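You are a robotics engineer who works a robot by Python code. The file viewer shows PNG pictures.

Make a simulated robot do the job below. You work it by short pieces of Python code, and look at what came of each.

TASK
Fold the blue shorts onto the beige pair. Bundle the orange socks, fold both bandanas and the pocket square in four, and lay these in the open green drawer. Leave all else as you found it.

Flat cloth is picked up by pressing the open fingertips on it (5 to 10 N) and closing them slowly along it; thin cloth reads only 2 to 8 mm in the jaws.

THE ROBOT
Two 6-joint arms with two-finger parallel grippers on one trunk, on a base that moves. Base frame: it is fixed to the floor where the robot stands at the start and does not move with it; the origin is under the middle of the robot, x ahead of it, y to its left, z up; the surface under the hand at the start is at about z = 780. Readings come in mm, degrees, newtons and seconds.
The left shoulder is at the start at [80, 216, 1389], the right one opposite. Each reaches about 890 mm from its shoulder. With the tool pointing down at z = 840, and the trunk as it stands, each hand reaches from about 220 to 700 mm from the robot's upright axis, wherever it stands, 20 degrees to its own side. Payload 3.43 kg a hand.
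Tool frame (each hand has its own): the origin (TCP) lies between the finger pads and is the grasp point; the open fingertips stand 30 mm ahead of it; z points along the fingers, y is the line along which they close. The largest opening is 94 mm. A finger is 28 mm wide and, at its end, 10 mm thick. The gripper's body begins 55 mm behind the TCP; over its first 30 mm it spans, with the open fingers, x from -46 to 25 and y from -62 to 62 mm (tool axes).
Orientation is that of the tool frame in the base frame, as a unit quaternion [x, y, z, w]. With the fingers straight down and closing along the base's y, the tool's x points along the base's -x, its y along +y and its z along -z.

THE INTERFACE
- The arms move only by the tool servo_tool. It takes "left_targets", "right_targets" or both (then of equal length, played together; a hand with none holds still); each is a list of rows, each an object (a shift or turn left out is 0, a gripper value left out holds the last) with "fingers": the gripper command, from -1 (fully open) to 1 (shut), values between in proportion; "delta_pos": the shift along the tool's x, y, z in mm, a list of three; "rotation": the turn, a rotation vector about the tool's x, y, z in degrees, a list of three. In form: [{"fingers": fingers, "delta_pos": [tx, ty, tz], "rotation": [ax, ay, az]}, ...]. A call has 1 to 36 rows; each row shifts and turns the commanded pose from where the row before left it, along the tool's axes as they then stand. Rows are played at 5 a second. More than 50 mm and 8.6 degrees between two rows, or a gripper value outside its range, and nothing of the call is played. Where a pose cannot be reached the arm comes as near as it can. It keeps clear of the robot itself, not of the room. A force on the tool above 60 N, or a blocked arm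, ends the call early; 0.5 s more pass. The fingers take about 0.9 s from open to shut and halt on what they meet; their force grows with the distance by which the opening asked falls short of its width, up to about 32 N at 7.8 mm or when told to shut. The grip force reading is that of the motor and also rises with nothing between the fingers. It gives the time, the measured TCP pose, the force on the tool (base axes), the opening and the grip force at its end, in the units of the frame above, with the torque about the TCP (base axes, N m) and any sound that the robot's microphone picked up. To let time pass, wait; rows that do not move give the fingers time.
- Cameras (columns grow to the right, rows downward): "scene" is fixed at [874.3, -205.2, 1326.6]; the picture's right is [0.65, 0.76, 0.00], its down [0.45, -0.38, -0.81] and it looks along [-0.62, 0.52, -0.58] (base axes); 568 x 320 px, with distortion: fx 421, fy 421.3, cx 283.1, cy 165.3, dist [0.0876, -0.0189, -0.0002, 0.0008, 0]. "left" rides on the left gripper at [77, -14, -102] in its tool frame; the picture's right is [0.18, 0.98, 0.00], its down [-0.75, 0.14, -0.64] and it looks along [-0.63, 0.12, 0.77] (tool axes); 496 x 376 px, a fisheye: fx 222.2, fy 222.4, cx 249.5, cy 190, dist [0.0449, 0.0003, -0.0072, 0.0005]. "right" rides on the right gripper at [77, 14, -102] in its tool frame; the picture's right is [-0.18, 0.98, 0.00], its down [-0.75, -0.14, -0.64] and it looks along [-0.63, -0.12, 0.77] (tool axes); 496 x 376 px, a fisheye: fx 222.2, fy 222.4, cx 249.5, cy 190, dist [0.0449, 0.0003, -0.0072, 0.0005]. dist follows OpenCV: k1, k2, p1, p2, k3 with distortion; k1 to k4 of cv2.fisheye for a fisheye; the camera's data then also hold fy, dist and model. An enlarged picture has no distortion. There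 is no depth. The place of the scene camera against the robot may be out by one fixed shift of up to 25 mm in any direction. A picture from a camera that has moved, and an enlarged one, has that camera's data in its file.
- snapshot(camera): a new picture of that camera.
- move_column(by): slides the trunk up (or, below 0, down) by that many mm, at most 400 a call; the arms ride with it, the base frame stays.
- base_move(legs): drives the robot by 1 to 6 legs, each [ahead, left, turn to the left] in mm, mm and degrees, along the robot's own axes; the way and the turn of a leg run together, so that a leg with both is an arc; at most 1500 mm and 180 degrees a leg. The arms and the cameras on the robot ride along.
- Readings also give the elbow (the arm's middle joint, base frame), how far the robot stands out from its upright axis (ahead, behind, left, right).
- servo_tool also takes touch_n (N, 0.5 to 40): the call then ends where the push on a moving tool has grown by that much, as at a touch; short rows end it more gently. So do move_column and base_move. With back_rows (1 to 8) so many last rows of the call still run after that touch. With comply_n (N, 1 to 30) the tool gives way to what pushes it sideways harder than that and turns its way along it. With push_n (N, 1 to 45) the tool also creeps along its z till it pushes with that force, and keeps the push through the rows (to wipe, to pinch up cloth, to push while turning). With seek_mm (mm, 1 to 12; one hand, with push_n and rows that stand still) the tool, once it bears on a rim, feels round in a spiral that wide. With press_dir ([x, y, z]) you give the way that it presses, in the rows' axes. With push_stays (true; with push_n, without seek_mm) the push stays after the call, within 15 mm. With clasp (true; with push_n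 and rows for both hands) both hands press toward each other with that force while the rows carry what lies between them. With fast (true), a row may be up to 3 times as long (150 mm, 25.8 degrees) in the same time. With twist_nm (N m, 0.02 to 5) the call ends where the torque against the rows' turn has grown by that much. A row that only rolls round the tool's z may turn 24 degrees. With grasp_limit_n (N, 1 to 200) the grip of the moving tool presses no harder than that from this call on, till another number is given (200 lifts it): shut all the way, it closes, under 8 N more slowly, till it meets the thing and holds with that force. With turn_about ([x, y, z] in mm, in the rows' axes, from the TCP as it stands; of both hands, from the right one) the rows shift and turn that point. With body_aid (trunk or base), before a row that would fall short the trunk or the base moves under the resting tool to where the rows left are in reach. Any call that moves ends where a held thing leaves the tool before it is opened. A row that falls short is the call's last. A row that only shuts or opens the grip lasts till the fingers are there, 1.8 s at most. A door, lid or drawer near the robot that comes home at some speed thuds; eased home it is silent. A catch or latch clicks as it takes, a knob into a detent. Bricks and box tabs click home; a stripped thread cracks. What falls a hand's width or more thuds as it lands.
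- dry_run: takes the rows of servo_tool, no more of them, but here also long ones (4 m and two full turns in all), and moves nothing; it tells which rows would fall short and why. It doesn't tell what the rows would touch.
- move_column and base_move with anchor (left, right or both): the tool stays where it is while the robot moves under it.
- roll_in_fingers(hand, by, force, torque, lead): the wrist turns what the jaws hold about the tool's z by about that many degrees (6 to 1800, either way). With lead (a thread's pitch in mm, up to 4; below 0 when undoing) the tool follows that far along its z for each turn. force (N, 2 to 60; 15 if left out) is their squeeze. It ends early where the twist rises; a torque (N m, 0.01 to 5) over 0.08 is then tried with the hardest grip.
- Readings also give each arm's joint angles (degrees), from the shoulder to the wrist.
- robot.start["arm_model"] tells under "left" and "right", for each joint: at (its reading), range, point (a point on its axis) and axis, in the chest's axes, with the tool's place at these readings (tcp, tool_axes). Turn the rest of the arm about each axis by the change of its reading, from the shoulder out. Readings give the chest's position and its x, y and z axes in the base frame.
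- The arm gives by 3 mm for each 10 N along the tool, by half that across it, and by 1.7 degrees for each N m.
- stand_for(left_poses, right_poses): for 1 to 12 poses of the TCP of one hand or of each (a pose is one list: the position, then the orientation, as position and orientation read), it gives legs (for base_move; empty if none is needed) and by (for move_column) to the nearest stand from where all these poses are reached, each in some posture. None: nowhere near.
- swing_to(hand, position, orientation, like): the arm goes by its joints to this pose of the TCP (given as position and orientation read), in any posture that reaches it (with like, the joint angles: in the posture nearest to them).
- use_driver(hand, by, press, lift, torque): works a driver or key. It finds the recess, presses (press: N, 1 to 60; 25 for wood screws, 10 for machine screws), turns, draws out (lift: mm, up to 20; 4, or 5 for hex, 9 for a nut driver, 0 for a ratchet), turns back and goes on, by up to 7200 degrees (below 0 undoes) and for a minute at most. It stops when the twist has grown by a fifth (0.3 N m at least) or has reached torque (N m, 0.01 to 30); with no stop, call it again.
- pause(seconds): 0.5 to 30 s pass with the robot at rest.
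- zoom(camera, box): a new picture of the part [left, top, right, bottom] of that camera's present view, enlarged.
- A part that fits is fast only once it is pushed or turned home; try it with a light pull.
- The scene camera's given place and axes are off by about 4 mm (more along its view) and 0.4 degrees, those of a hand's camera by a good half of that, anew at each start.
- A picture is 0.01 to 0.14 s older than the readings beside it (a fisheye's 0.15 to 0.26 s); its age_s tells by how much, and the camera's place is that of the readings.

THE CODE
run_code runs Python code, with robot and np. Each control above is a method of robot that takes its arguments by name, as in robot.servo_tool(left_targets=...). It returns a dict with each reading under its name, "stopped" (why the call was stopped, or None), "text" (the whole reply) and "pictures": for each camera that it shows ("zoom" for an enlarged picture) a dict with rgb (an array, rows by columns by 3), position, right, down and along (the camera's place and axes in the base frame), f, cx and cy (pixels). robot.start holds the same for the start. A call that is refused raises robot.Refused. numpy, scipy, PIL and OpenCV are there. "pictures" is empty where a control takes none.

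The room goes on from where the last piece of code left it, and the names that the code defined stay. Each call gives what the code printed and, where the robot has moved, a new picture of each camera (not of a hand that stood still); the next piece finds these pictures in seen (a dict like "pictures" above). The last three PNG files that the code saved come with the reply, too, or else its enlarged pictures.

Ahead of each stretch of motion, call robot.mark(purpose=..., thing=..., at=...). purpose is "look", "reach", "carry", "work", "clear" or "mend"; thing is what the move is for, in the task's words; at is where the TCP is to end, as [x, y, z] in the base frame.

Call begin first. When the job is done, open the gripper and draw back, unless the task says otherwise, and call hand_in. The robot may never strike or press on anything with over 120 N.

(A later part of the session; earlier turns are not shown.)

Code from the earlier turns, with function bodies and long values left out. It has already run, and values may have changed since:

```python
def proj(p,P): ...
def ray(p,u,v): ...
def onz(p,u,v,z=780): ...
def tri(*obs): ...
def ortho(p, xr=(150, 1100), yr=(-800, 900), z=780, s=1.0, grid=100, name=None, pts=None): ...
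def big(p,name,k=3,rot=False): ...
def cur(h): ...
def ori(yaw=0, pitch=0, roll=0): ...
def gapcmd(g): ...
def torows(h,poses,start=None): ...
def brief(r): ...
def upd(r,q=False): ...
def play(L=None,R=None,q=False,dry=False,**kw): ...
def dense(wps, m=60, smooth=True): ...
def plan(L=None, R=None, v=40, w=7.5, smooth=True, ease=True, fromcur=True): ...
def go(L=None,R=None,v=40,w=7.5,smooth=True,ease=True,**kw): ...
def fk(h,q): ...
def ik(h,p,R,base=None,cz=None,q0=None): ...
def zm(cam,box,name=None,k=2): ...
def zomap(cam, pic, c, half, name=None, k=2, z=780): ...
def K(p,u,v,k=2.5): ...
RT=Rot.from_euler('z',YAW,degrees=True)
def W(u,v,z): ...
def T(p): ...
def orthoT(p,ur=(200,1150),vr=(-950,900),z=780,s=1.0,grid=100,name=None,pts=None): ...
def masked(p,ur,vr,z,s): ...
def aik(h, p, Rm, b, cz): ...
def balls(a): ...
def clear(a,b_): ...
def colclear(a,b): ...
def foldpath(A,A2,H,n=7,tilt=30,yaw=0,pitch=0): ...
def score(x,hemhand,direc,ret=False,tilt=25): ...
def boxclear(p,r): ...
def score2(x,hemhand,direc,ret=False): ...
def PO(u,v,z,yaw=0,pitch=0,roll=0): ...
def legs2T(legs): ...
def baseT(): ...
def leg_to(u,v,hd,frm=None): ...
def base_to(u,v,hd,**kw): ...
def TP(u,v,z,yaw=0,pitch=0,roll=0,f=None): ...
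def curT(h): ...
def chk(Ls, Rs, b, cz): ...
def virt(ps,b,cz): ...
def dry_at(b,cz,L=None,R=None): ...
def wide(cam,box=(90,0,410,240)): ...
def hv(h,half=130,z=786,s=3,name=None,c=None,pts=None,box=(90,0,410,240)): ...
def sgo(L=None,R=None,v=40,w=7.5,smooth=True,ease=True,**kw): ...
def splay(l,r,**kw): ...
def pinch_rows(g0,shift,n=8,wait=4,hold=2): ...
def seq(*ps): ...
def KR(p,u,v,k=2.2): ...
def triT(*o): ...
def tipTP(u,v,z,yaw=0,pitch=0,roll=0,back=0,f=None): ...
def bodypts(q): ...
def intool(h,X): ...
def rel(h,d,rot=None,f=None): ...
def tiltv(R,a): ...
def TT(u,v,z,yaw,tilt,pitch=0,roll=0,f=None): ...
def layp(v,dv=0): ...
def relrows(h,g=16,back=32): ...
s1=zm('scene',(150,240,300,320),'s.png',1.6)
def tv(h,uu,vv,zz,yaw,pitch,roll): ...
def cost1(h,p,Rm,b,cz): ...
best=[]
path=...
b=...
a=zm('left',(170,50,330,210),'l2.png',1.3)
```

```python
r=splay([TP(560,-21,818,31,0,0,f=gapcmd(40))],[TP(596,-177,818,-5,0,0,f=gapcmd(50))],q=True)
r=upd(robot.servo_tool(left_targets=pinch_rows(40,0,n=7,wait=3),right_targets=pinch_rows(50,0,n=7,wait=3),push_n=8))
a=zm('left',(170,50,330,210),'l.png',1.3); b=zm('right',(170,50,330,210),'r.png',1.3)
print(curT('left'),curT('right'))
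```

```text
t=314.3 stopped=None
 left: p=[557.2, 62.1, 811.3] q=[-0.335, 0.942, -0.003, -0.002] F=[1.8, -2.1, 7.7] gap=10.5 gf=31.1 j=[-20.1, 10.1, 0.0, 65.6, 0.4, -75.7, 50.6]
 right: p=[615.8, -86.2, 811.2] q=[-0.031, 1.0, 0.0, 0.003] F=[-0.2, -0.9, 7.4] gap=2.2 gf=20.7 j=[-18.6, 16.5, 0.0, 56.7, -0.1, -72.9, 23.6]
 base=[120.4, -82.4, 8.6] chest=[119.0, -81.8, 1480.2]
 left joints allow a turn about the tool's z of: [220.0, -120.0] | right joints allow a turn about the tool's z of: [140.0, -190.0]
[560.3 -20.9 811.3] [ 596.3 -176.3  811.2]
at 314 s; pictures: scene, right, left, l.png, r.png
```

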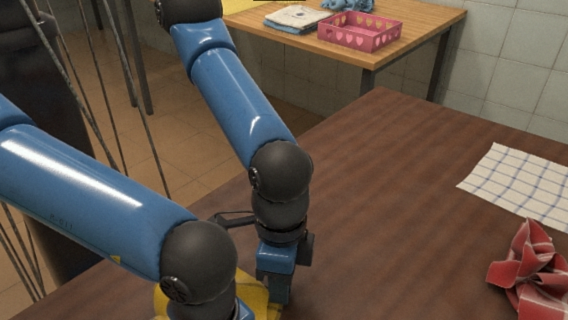

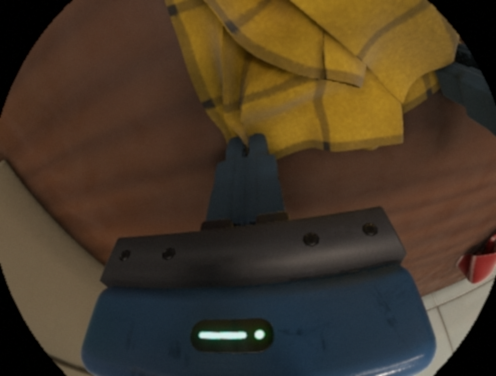

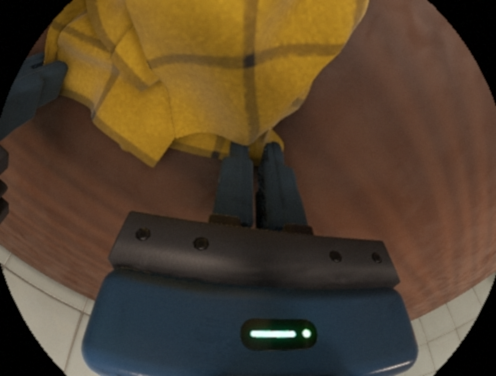

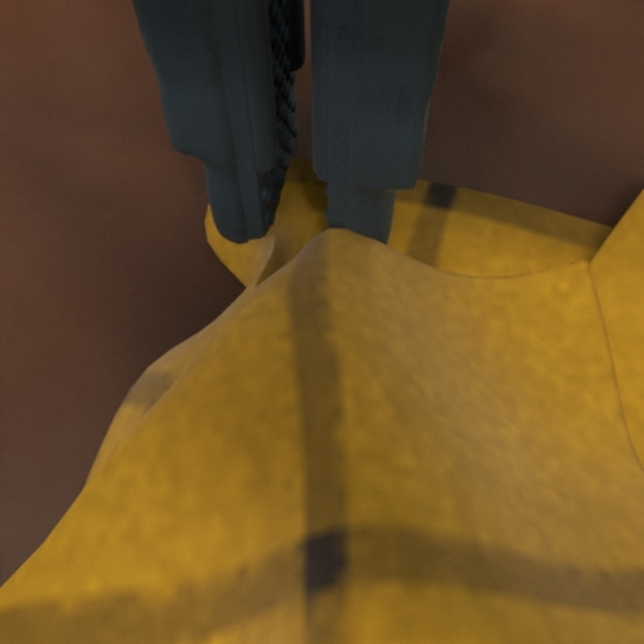

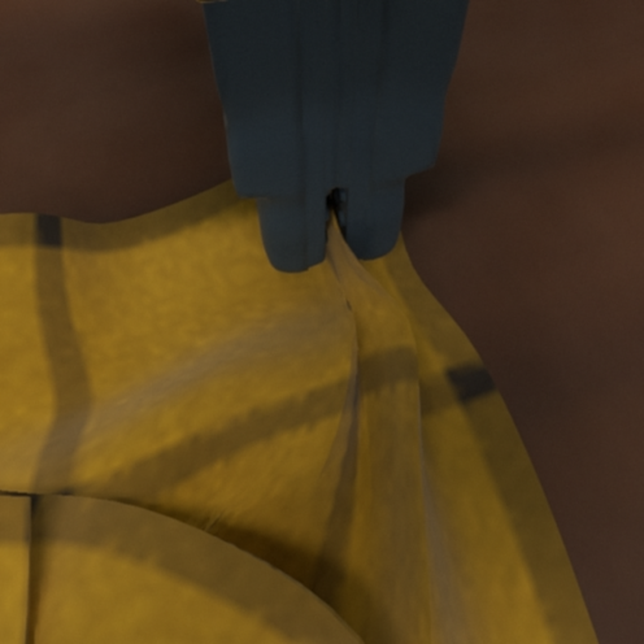

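```python
r=sgo([TP(564,-17,822,31,0,0),TP(585,0,860,25,5,0)],[TP(598,-177,822,-5,0,0),TP(612,-185,860,-3,5,0)],v=14)
a=zm('left',(170,50,330,210),'l.png',1.3); b=zm('right',(170,50,330,210),'r.png',1.3)
print(curT('left'),curT('right'))
```

```text
t=316.0 stopped=None
 left: p=[578.2, 86.7, 856.9] q=[-0.288, 0.957, 0.015, 0.039] F=[0.1, -1.1, -0.1] gap=1.9 gf=4.7 j=[-18.2, 8.5, 0.0, 76.3, -3.7, -81.5, 43.7]
 right: p=[632.8, -93.2, 856.5] q=[-0.046, 0.998, -0.001, 0.04] F=[0.9, -0.4, 0.2] gap=2.2 gf=20.8 j=[-17.6, 13.1, 0.0, 70.1, -1.9, -79.0, 21.2]
 base=[120.4, -82.4, 8.6] chest=[120.6, -81.5, 1480.2]
 left joints allow a turn about the tool's z of: [210.0, -120.0] | right joints allow a turn about the tool's z of: [150.0, -190.0]
[5.847e+02 3.000e-01 8.569e+02] [ 612.1 -185.7  856.5]
at 316 s; pictures: scene, right, left, l.png, r.png
```

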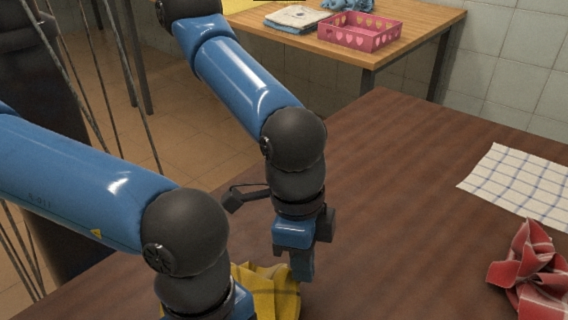

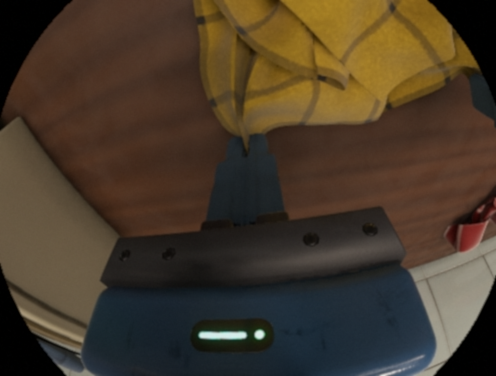

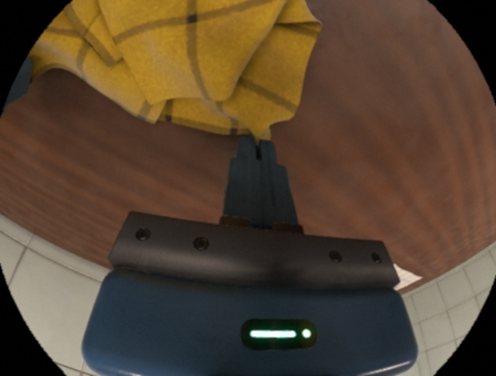

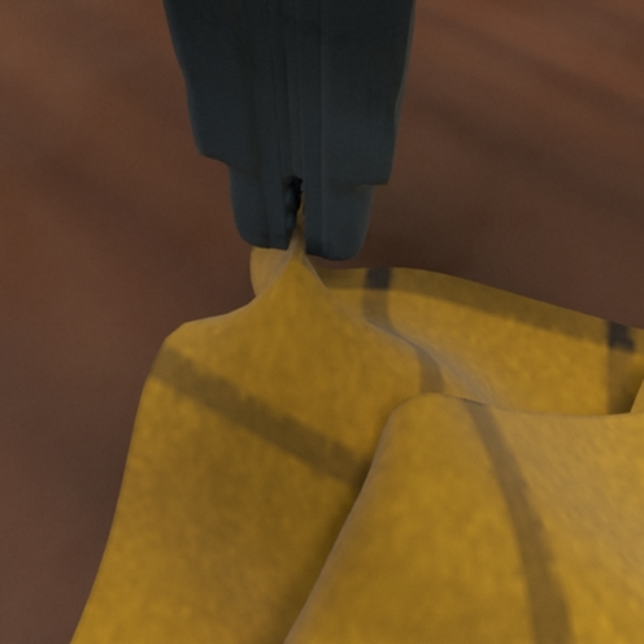

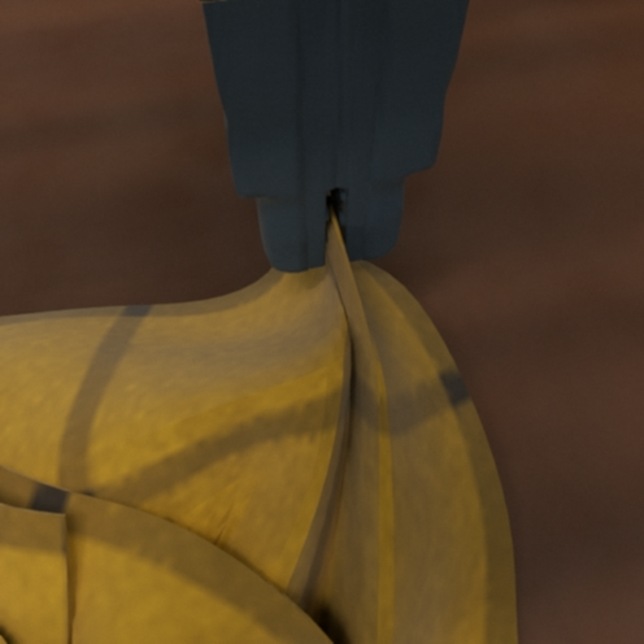

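```python
robot.mark(purpose='mend',thing='yellow bandana',at=[float(x) for x in W(715,20,1175)])
r=sgo([tipTP(650,10,930,12,15,0,f=1.0),tipTP(710,16,1060,4,33,0),tipTP(740,18,1160,0,48,0)],
      [tipTP(655,-205,930,0,15,0,f=1.0),tipTP(710,-214,1060,0,33,0),tipTP(740,-217,1160,0,48,0)],v=28)
a=zm('left',(60,0,400,260),'l.png',1.4); b=zm('right',(90,0,430,260),'r.png',1.4)
```

```text
t=319.2 stopped=None
 left: p=[705.6, 124.1, 1180.4] q=[-0.069, 0.91, 0.03, 0.409] F=[3.0, -0.5, -0.8] gap=1.9 gf=3.9 j=[-14.8, 14.0, 0.0, 116.7, -11.1, -83.3, 11.4]
 right: p=[742.3, -109.6, 1180.1] q=[-0.067, 0.911, 0.034, 0.406] F=[2.2, -0.5, 1.5] gap=2.2 gf=20.8 j=[-14.0, 14.2, 0.0, 116.5, -10.0, -83.4, 10.9]
 base=[120.4, -82.4, 8.6] chest=[120.4, -81.4, 1480.2]
 left joints allow a turn about the tool's z of: [180.0, -160.0] | right joints allow a turn about the tool's z of: [160.0, -180.0]
at 320 s; pictures: scene, right, left, l.png, r.png
```

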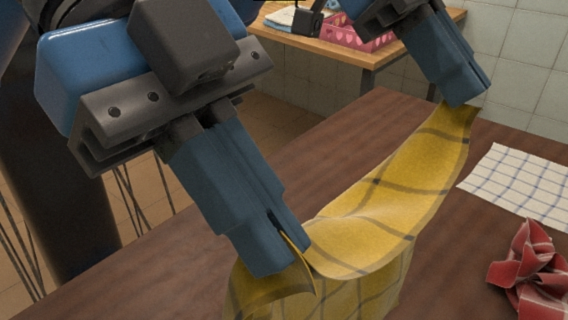

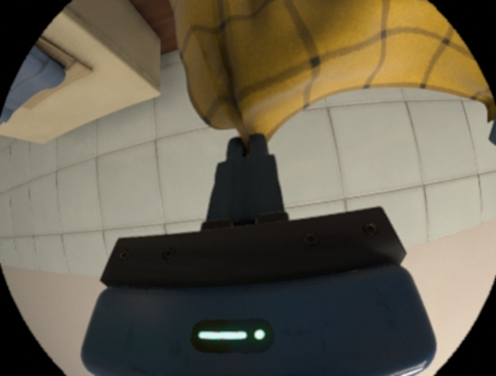

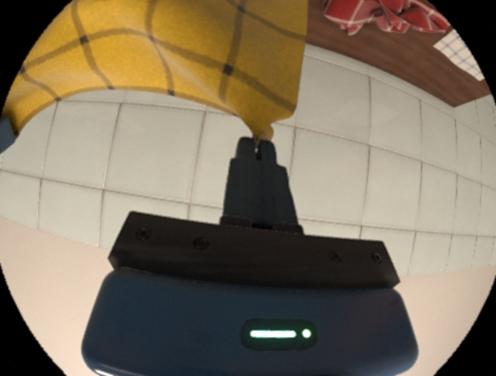

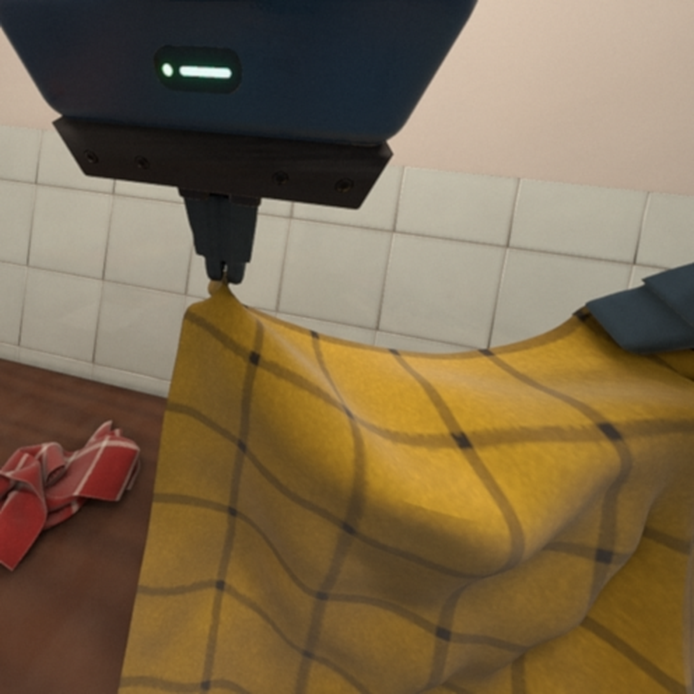

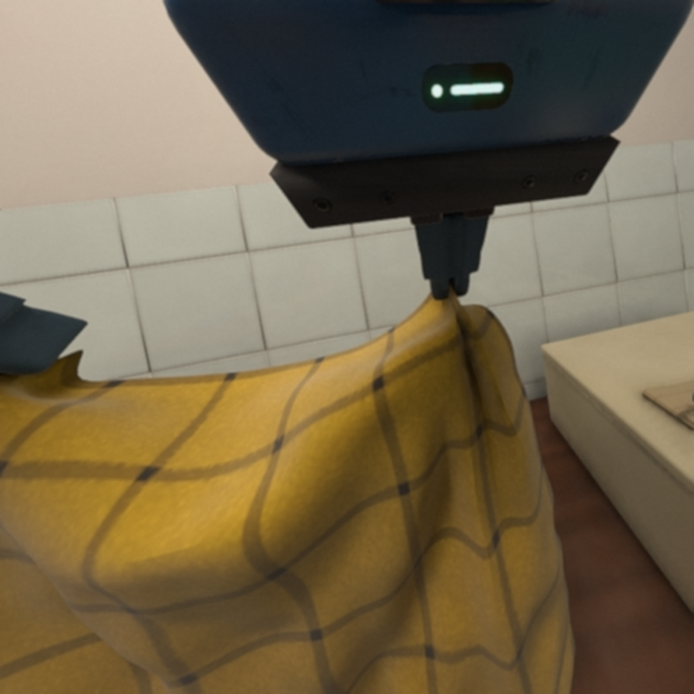

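```python
vt=320; bS=(100,vt-550,75)
def pr2(vv,zz,pt,rl=0,rr=0,uL=292,d=258,f=None,dvL=0,dvR=0):
    return tipTP(uL,vv+dvL,zz,90,pt,rl,f=f),tipTP(uL+d,vv+dvR,zz,90,pt,rr,f=f)
P=[pr2(vt+85,1145,50,-25),pr2(vt+20,1112,48,-25),pr2(vt-190,940,20,-28),pr2(vt-80,880,20,-22),pr2(vt-11,790,18,-10)]
chk([p[0] for p in P],[p[1] for p in P],bS,1400)
robot.mark(purpose='carry',thing='yellow bandana',at=[float(x) for x in P[0][0][0]])
r=sgo([tipTP(740,30,1215,0,55,0)],[tipTP(740,-228,1215,0,55,0)],v=22)
print(leg_to(*bS))
```

```text
L [ 279.3  384.2 1162.5] [-25.  31. 103.  80.] vio 0 R [ 550.   382.  1164.3] [-12.  38.  94.  85.] vio 0 arm-arm 164 col 100 box 371
L [ 279.3  319.8 1130.2] [-30.  22. 111.  82.] vio 0 R [ 550.   317.7 1132.1] [-16.  29. 104.  89.] vio 0 arm-arm 164 col 70 box 323
L [277.9 120.9 964.9] [-45.   1. 114.  81.] vio 0 R [550.  119.7 968.2] [-26.   7. 112. 103.] vio 0 arm-arm 135 col 44 box 207
L [280.8 230.5 906.1] [-33.  12.  92.  75.] vio 0 R [550.  229.7 908.2] [-16.  18.  87.  88.] vio 0 arm-arm 160 col 55 box 271
L [286.8 299.9 818.1] [-30.  27.  59.  65.] vio 0 R [550.  299.7 818.5] [-11.  31.  53.  67.] vio 0 arm-arm 139 col 77 box 340
t=321.2 stopped=None
 left: p=[703.0, 135.3, 1231.8] q=[-0.066, 0.885, 0.035, 0.459] F=[4.1, 0.1, -1.5] gap=1.9 gf=3.8 j=[-13.7, 15.1, 0.0, 122.6, -11.3, -83.9, 9.2]
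 right: p=[741.2, -120.3, 1231.3] q=[-0.063, 0.885, 0.033, 0.46] F=[1.9, 2.4, 0.0] gap=2.2 gf=21.4 j=[-13.4, 14.9, 0.0, 122.7, -11.3, -83.7, 9.3]
 base=[120.4, -82.4, 8.6] chest=[120.7, -81.4, 1480.2]
 left joints allow a turn about the tool's z of: [180.0, -160.0] | right joints allow a turn about the tool's z of: [160.0, -180.0]
[-91.5, -106.9, 74.9]
at 321 s; pictures: scene, right, left
```

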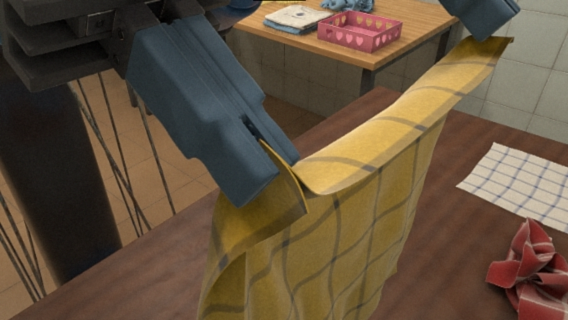

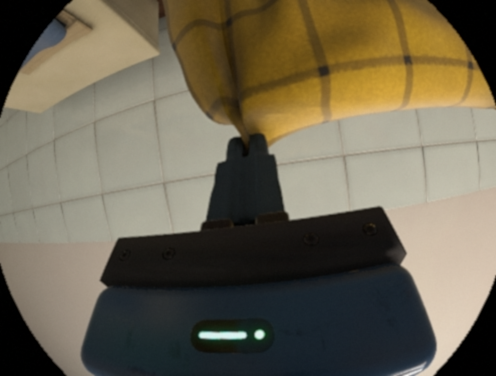

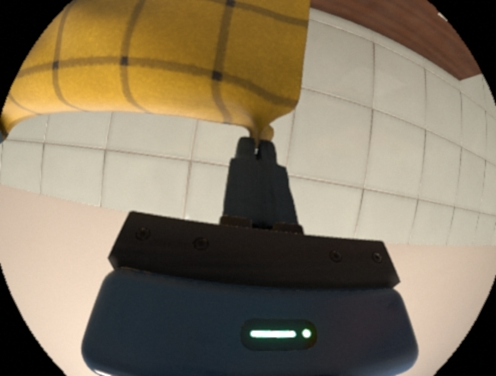

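```python
r=base_to(*bS)
r=upd(robot.move_column(by=-70),q=True)
r=sgo([P[0][0]],[P[0][1]],v=26,w=6)
robot.pause(seconds=1.0)
s1=zm('scene',(150,0,450,260),'s.png',1.6)
a=zm('left',(60,0,400,260),'l.png',1.2); b=zm('right',(90,0,430,260),'r.png',1.2)
```

```text
t=326.4 stopped=None
 left: p=[84.5, 405.2, 1231.7] q=[-0.585, 0.669, 0.303, 0.345] F=[1.4, 5.2, -0.9] gap=2.2 gf=4.4 j=[-13.7, 15.2, 0.0, 122.6, -11.3, -83.9, 9.2]
 right: p=[340.1, 371.3, 1231.6] q=[-0.582, 0.669, 0.302, 0.348] F=[-1.0, 2.6, 1.2] gap=2.2 gf=20.5 j=[-13.5, 15.1, 0.0, 122.6, -11.4, -83.7, 9.3]
 base=[131.8, -216.1, 82.3] chest=[130.5, -214.5, 1480.2]
baseT [  98.4 -233.2   73.8]
t=330.4 stopped=None
 left: p=[219.7, 421.0, 1161.8] q=[-0.61, 0.647, 0.185, 0.418] F=[1.0, 3.4, -0.4] gap=1.9 gf=3.9 j=[-23.7, 23.7, 0.0, 109.0, -7.1, -78.7, 25.8]
 right: p=[487.5, 458.4, 1164.1] q=[0.686, -0.593, -0.318, -0.276] F=[1.3, 1.5, 0.1] gap=2.2 gf=20.7 j=[10.7, 32.2, 0.0, 97.4, 20.1, -83.3, -20.4]
 base=[131.8, -216.2, 82.3] chest=[130.7, -215.0, 1409.9]
 left joints allow a turn about the tool's z of: [190.0, -140.0] | right joints allow a turn about the tool's z of: [190.0, -150.0]
at 332 s; pictures: scene, right, left, s.png, l.png, r.png
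```

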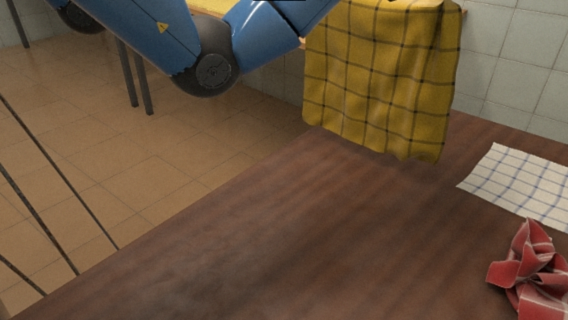

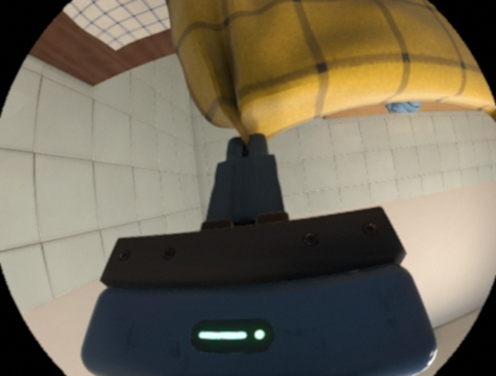

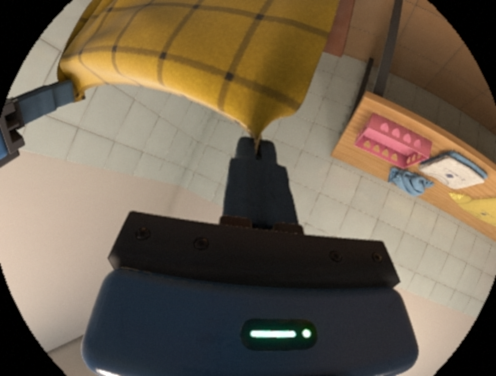

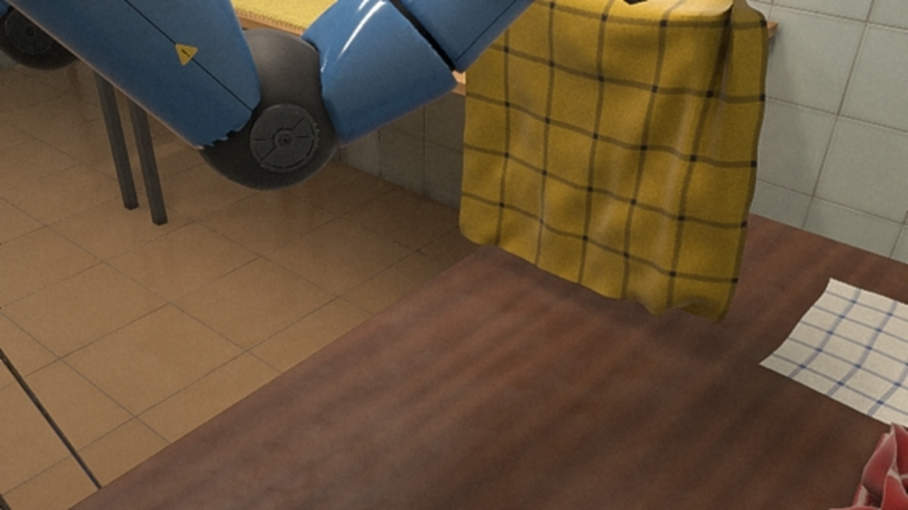

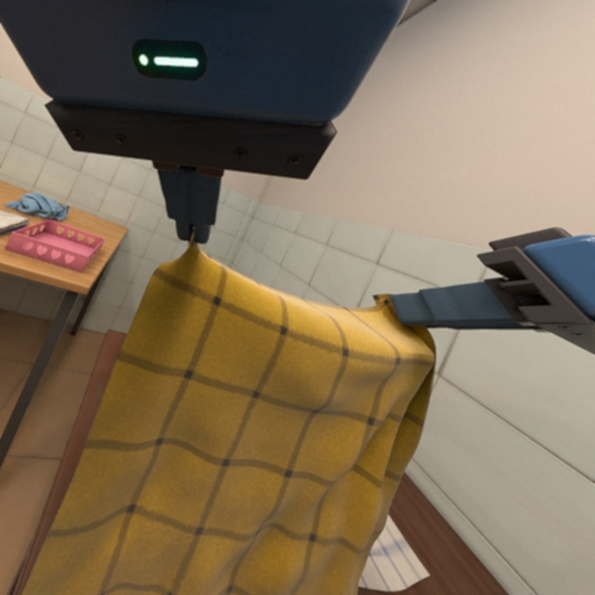

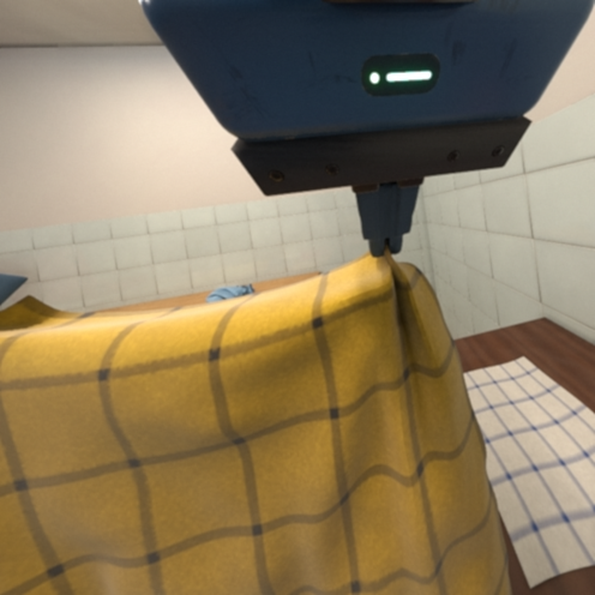

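```python
def onv(p,u,v,vv):
    w=RT.inv().apply(ray(p,u,v)); o=RT.inv().apply(p['position']); return np.round(o+w*(vv-o[1])/w[1],1)
def onu(p,u,v,uu):
    w=RT.inv().apply(ray(p,u,v)); o=RT.inv().apply(p['position']); return np.round(o+w*(uu-o[0])/w[0],1)
s2=zm('scene',(280,60,480,190),'s.png',1.6)
for px in [(461,232),(540,268),(622,300),(680,308),(722,320)]:
    print(px,[onv(*K(s1,*px,1.6),vv) for vv in (375,400)])
print('sq', triT(K(s1,507,104,1.6),KR(a,161,441,1.2)), triT(K(s1,505,153,1.6),KR(a,131,509,1.2)))
print('table edge',[T(onz(*K(s1,*px,1.6),780)) for px in [(100,488),(300,357),(470,254)]])
```

```text
(461, 232) [array([276.8, 375. , 817.8]), array([257.1, 400. , 799.8])]
(540, 268) [array([394.6, 375. , 814.2]), array([379.1, 400. , 796.1])]
(622, 300) [array([501.9, 375. , 817.5]), array([490.2, 400. , 799.5])]
(680, 308) [array([566.9, 375. , 836.6]), array([557.4, 400. , 819.3])]
(722, 320) [array([611.4, 375. , 842.4]), array([603.6, 400. , 825.3])]
sq (array([326.5, 384.7, 990.2]), array([0.6, 0.6])) (array([327.3, 385.7, 933.2]), array([0.5, 0.5]))
table edge [array([ 283.8, -134.6,  780. ]), array([276.1, 107.1, 780. ]), array([279.5, 391.4, 780. ])]
at 332 s; pictures: s.png
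```

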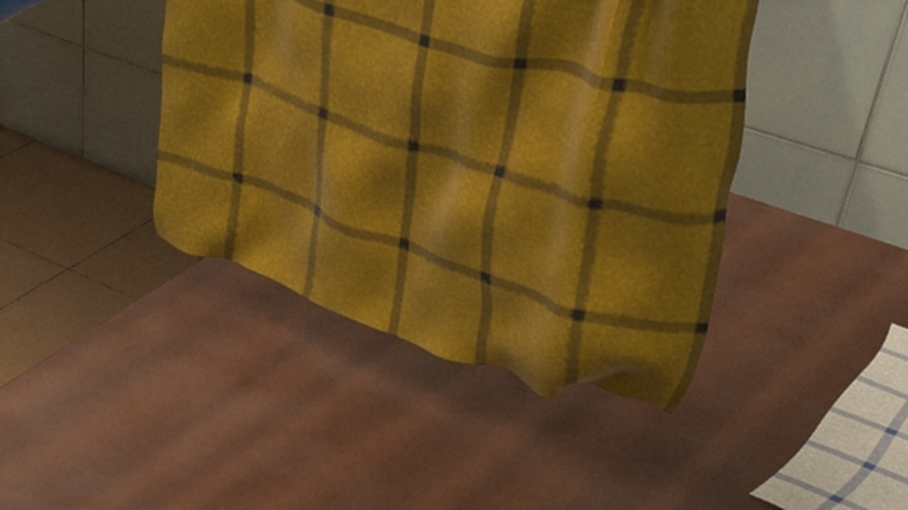

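```python
a=zm('left',(280,0,400,130),'l.png',1.6)
s3=zm('scene',(100,100,360,280),'s.png',1.6)
orthoT(s3,(220,420),(0,560),z=780,s=2,grid=20,name='s2.png')
```

```text
at 332 s; pictures: l.png, s.png, s2.png
```

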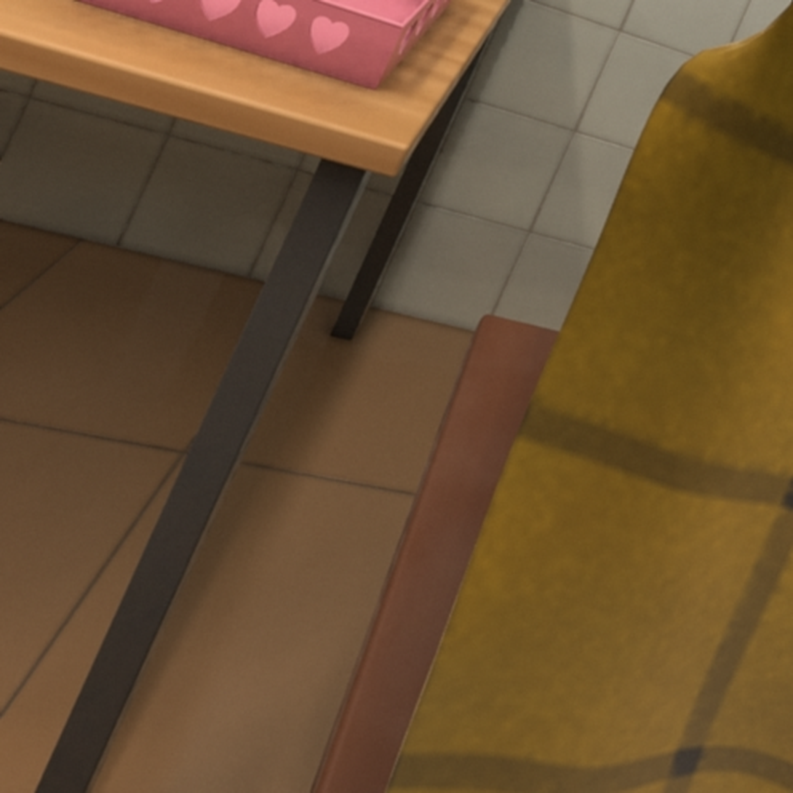

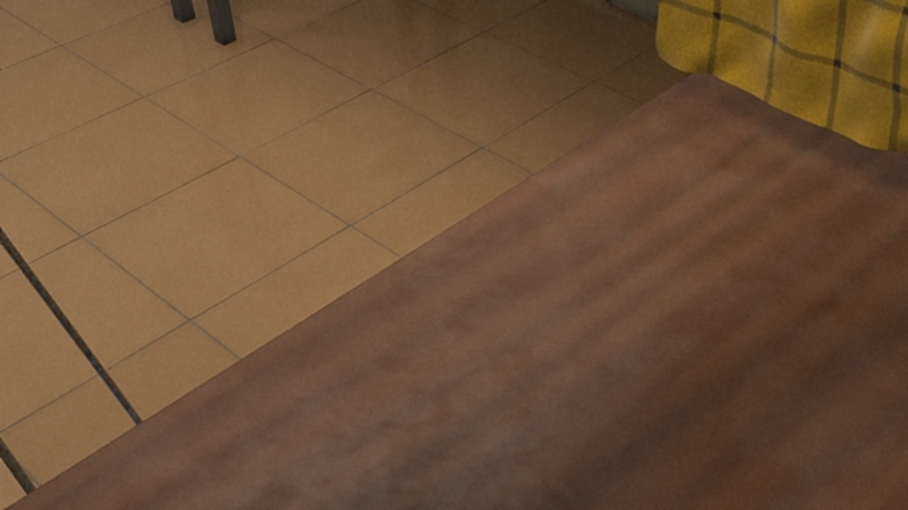

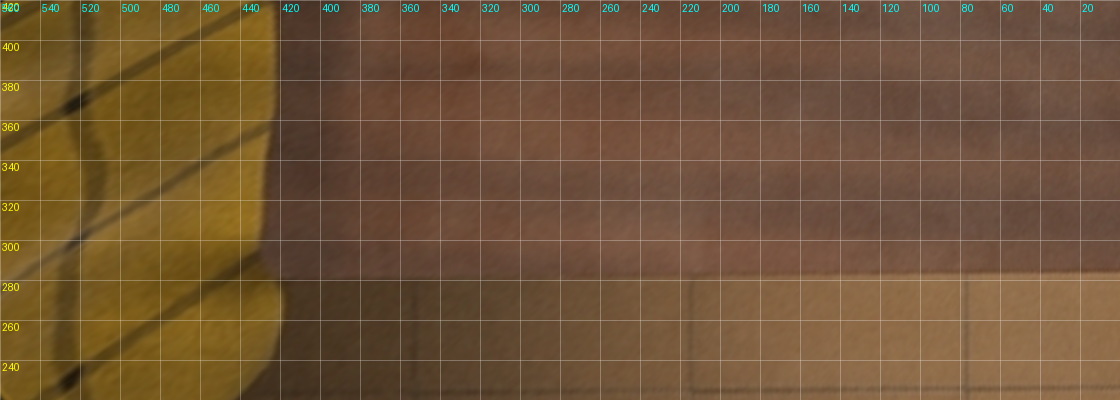

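```python
for px in [(484,317),(410,530),(322,790)]: print('top',T(onz(*KR(a,*px,1.6),778)))
for px in [(477,330),(404,530),(312,790)]: print('low',T(onz(*KR(a,*px,1.6),755)))
print(RT.inv().apply(a['position']))
```

```text
top [278.2 727.7 778. ]
top [279.  601.3 778. ]
top [280.3 516.1 778. ]
low [278.6 744.1 755. ]
low [278.2 621.2 755. ]
low [278.8 531.1 755. ]
[ 248.58350787  258.79970946 1166.1       ]
at 332 s; pictures: none, as the robot has not moved
```

```python
def pr2(vv,zz,pt,rl=0,rr=0,uL=277,d=258,f=None,dvL=0,dvR=0,dzR=0):
    return tipTP(uL,vv+dvL,zz,90,pt,rl,f=f),tipTP(uL+d,vv+dvR,zz+dzR,90,pt,rr,f=f)
P=[pr2(385,1121,48,-25,dzR=-10),pr2(320,1098,44,-25,dzR=-10),pr2(245,1052,35,-27,dzR=-10),pr2(130,938,22,-28,dzR=-10)]
robot.mark(purpose='work',thing='yellow bandana',at=[float(x) for x in P[-1][0][0]])
r=sgo([p[0] for p in P],[p[1] for p in P],v=22)
s1=zm('scene',(200,100,460,280),'s.png',1.6)
orthoT(s1,(200,660),(40,420),z=782,s=2,grid=20,name='s2.png')
a=zm('left',(90,0,400,230),'l.png',1.4)
```

```text
t=335.4 stopped=None
 left: p=[241.9, 156.2, 963.1] q=[0.691, -0.658, 0.017, -0.3] F=[0.3, 2.2, -0.5] gap=1.9 gf=4.6 j=[-43.6, -8.3, 0.0, 120.3, -2.5, -77.1, 53.7]
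 right: p=[511.8, 197.7, 955.1] q=[0.744, -0.64, -0.145, -0.123] F=[0.4, 0.9, 1.5] gap=2.2 gf=20.5 j=[22.8, -1.4, 0.0, 116.0, 13.8, -97.1, -35.3]
 base=[131.8, -216.2, 82.3] chest=[130.8, -215.3, 1409.9]
 left joints allow a turn about the tool's z of: [220.0, -110.0] | right joints allow a turn about the tool's z of: [200.0, -130.0]
at 336 s; pictures: scene, right, left, s.png, s2.png, l.png
```

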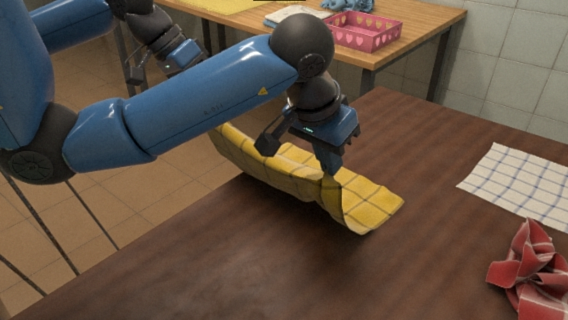

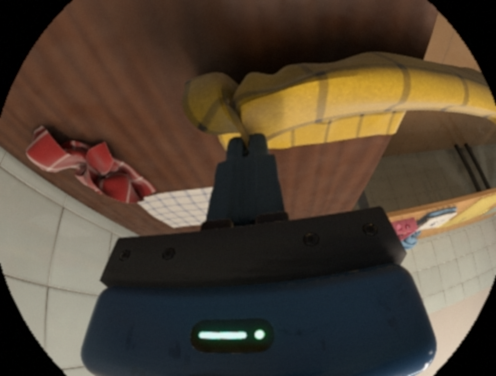

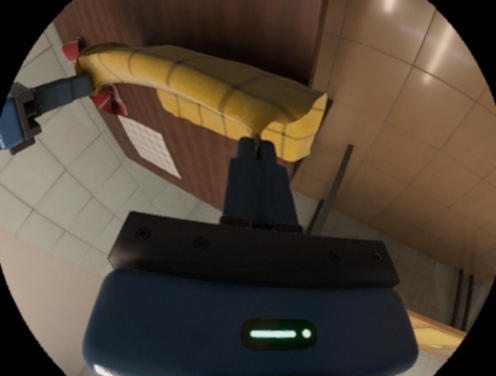

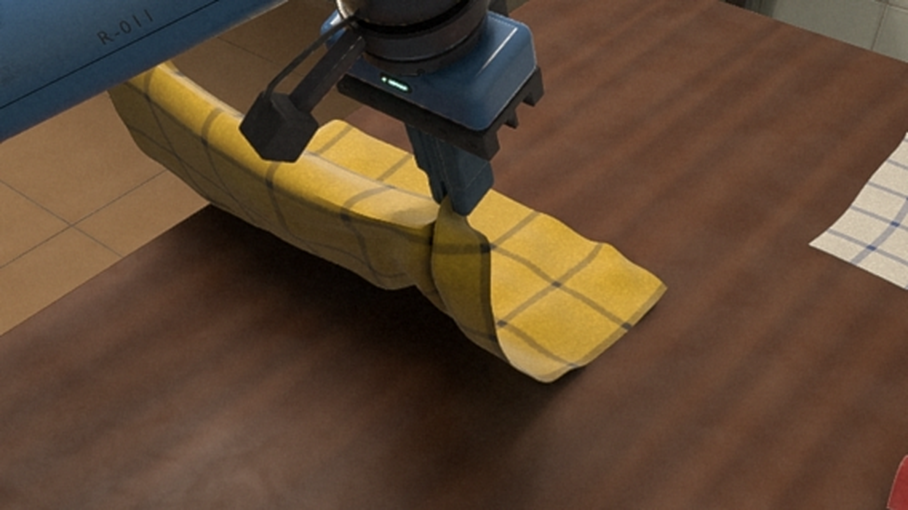

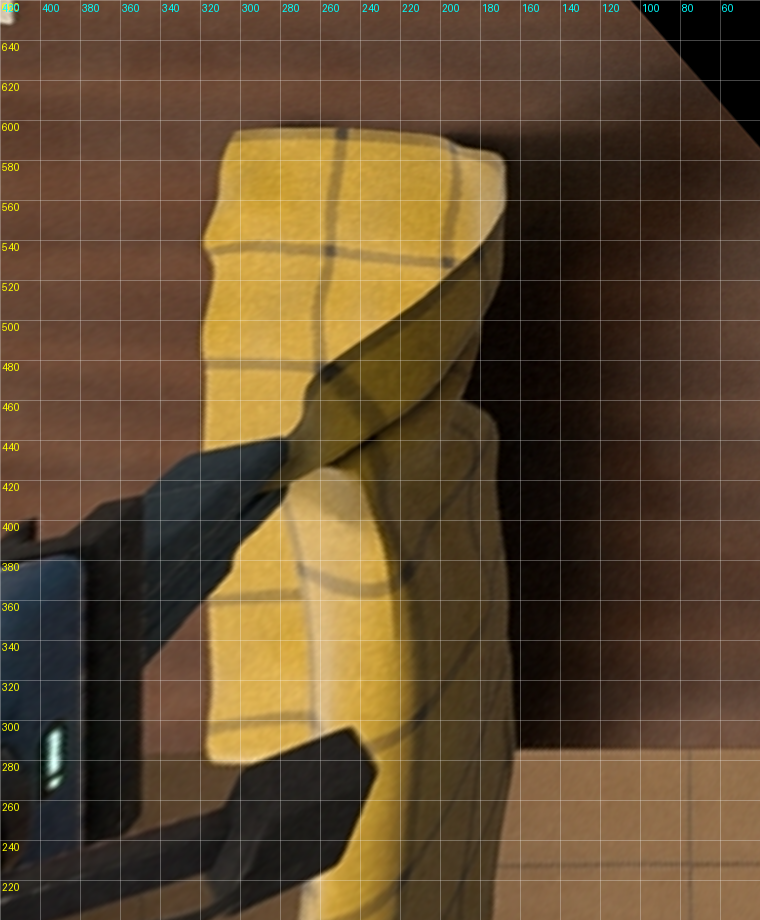

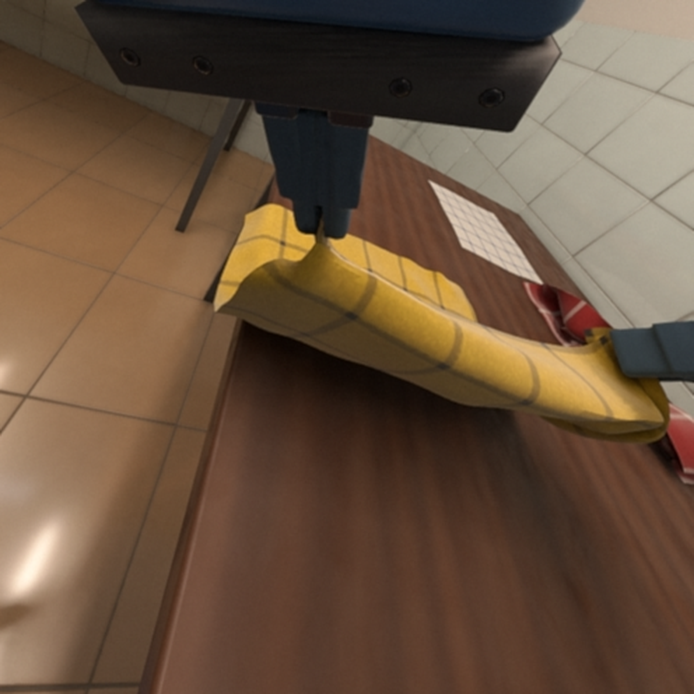

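```python
P=[pr2(200,912,20,-24,uL=279,d=260,dzR=-8,dvR=-3),pr2(262,858,18,-16,uL=280,d=260,dzR=-5,dvR=-8),pr2(300,808,16,-8,uL=280,d=260,dvR=-11)]
r=sgo([p[0] for p in P],[p[1] for p in P],v=20)
s1=zm('scene',(200,100,460,280),'s.png',1.6)
a=zm('left',(90,0,400,230),'l.png',1.5); b=zm('right',(90,0,400,230),'r.png',1.5)
```

```text
t=338.6 stopped=None
 left: p=[229.1, 329.8, 837.2] q=[0.742, -0.652, -0.061, -0.145] F=[1.8, 1.7, -0.3] gap=2.2 gf=4.4 j=[-29.1, 19.2, 0.0, 68.9, -5.9, -71.0, 45.3]
 right: p=[492.4, 357.3, 837.6] q=[0.751, -0.645, -0.108, -0.092] F=[0.6, 1.0, 1.6] gap=2.2 gf=20.7 j=[9.8, 22.4, 0.0, 64.5, 7.4, -72.2, -27.4]
 base=[131.8, -216.2, 82.3] chest=[131.0, -215.1, 1409.9]
 left joints allow a turn about the tool's z of: [210.0, -120.0] | right joints allow a turn about the tool's z of: [200.0, -140.0]
at 339 s; pictures: scene, right, left, s.png, l.png, r.png
```

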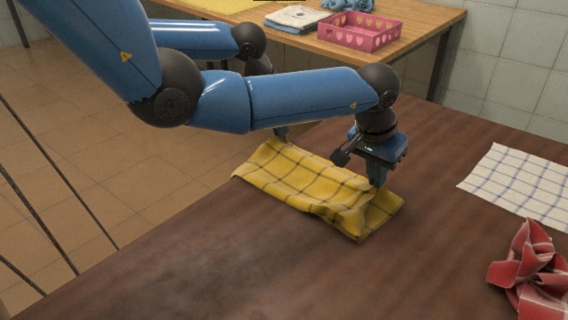

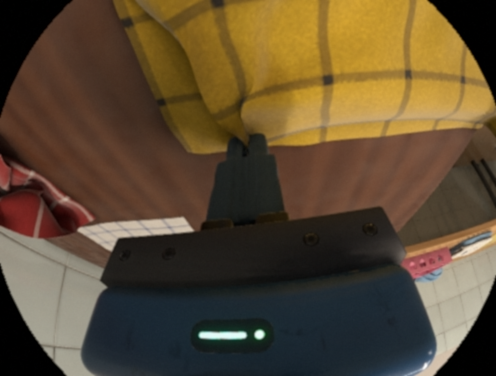

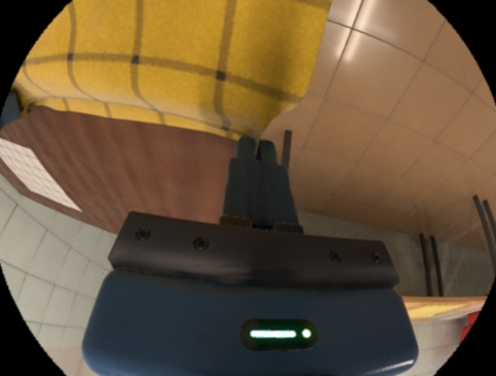

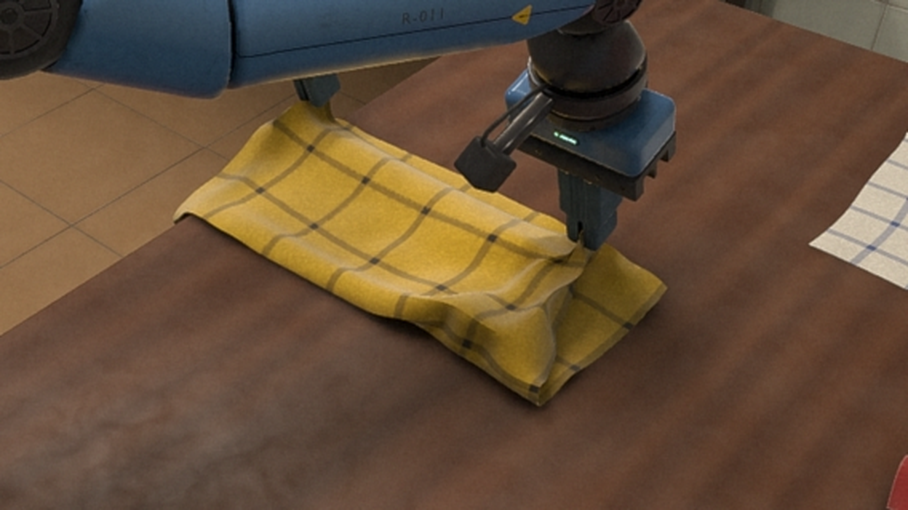

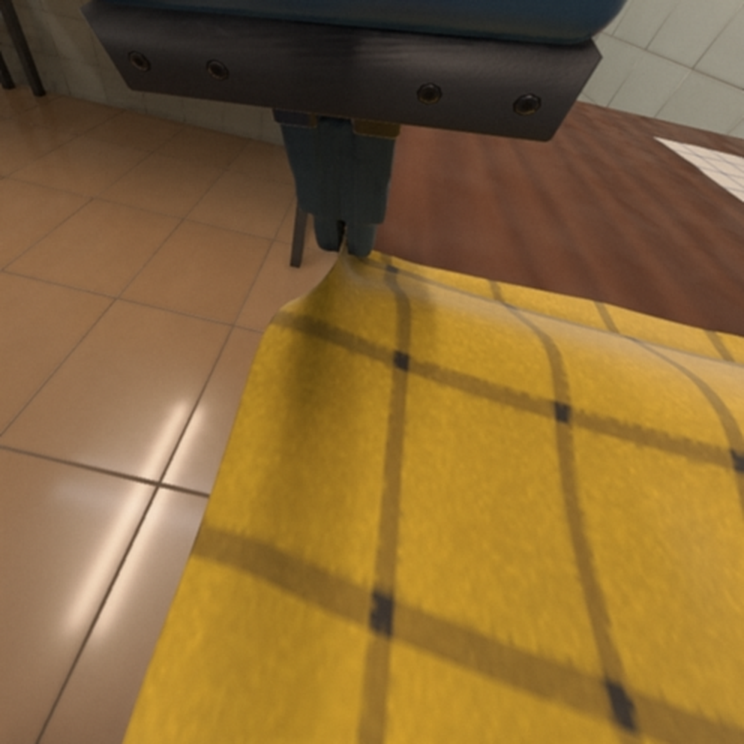

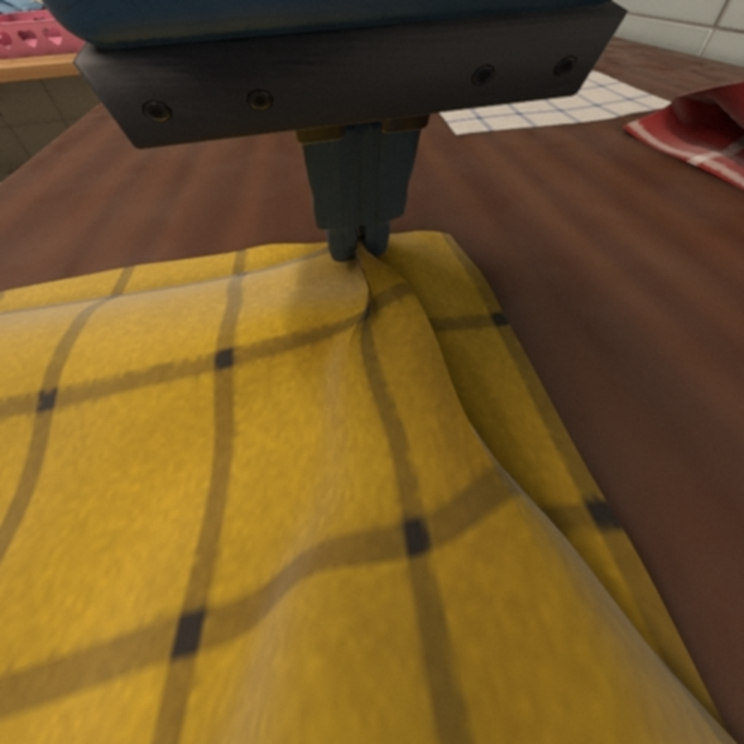

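```python
Q=pr2(313,796,14,-6,uL=280,d=261,dvR=-8,dzR=3)
r=sgo([Q[0]],[Q[1]],v=10,q=True)
robot.mark(purpose='clear',thing='yellow bandana',at=[float(x) for x in W(280,300,900)])
rows=[pr2(313,796,14,-6,uL=278,d=268,dvR=-8,dzR=1,f=gapcmd(12)),pr2(313,796,14,-6,uL=275,d=278,dvR=-8,dzR=-1,f=gapcmd(26)),pr2(313,796,14,-6,uL=272,d=288,dvR=-8,dzR=-2,f=gapcmd(40)),pr2(313,796,14,-6,uL=272,d=290,dvR=-8,dzR=-2,f=gapcmd(44)),pr2(314,808,14,-6,uL=272,d=290,dvR=-8,f=gapcmd(44)),pr2(314,835,14,-6,uL=272,d=290,dvR=-8,f=gapcmd(44)),pr2(310,870,16,-6,uL=272,d=285,dvR=-8,f=gapcmd(44)),pr2(305,900,18,-6,uL=272,d=280,dvR=-8,f=gapcmd(44))]
r=splay([p[0] for p in rows],[p[1] for p in rows])
s1=zm('scene',(200,100,460,280),'s.png',1.6)
a=zm('left',(90,0,400,230),'l.png',1.5); b=zm('right',(90,0,400,230),'r.png',1.5)
```

```text
t=342.5 stopped=None
 left: p=[221.5, 330.7, 929.0] q=[0.743, -0.648, -0.084, -0.142] F=[0.2, 2.2, -1.8] gap=43.7 gf=0.0 j=[-29.4, 18.5, 0.0, 86.1, -8.3, -87.5, 43.9]
 right: p=[503.6, 365.8, 928.9] q=[0.748, -0.646, -0.117, -0.101] F=[0.6, 2.0, 0.6] gap=43.5 gf=0.0 j=[11.0, 23.1, 0.0, 79.5, 8.0, -86.6, -26.3]
 base=[131.8, -216.2, 82.3] chest=[130.9, -215.4, 1409.9]
 left joints allow a turn about the tool's z of: [210.0, -120.0] | right joints allow a turn about the tool's z of: [190.0, -140.0]
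at 342 s; pictures: scene, right, left, s.png, l.png, r.png
```

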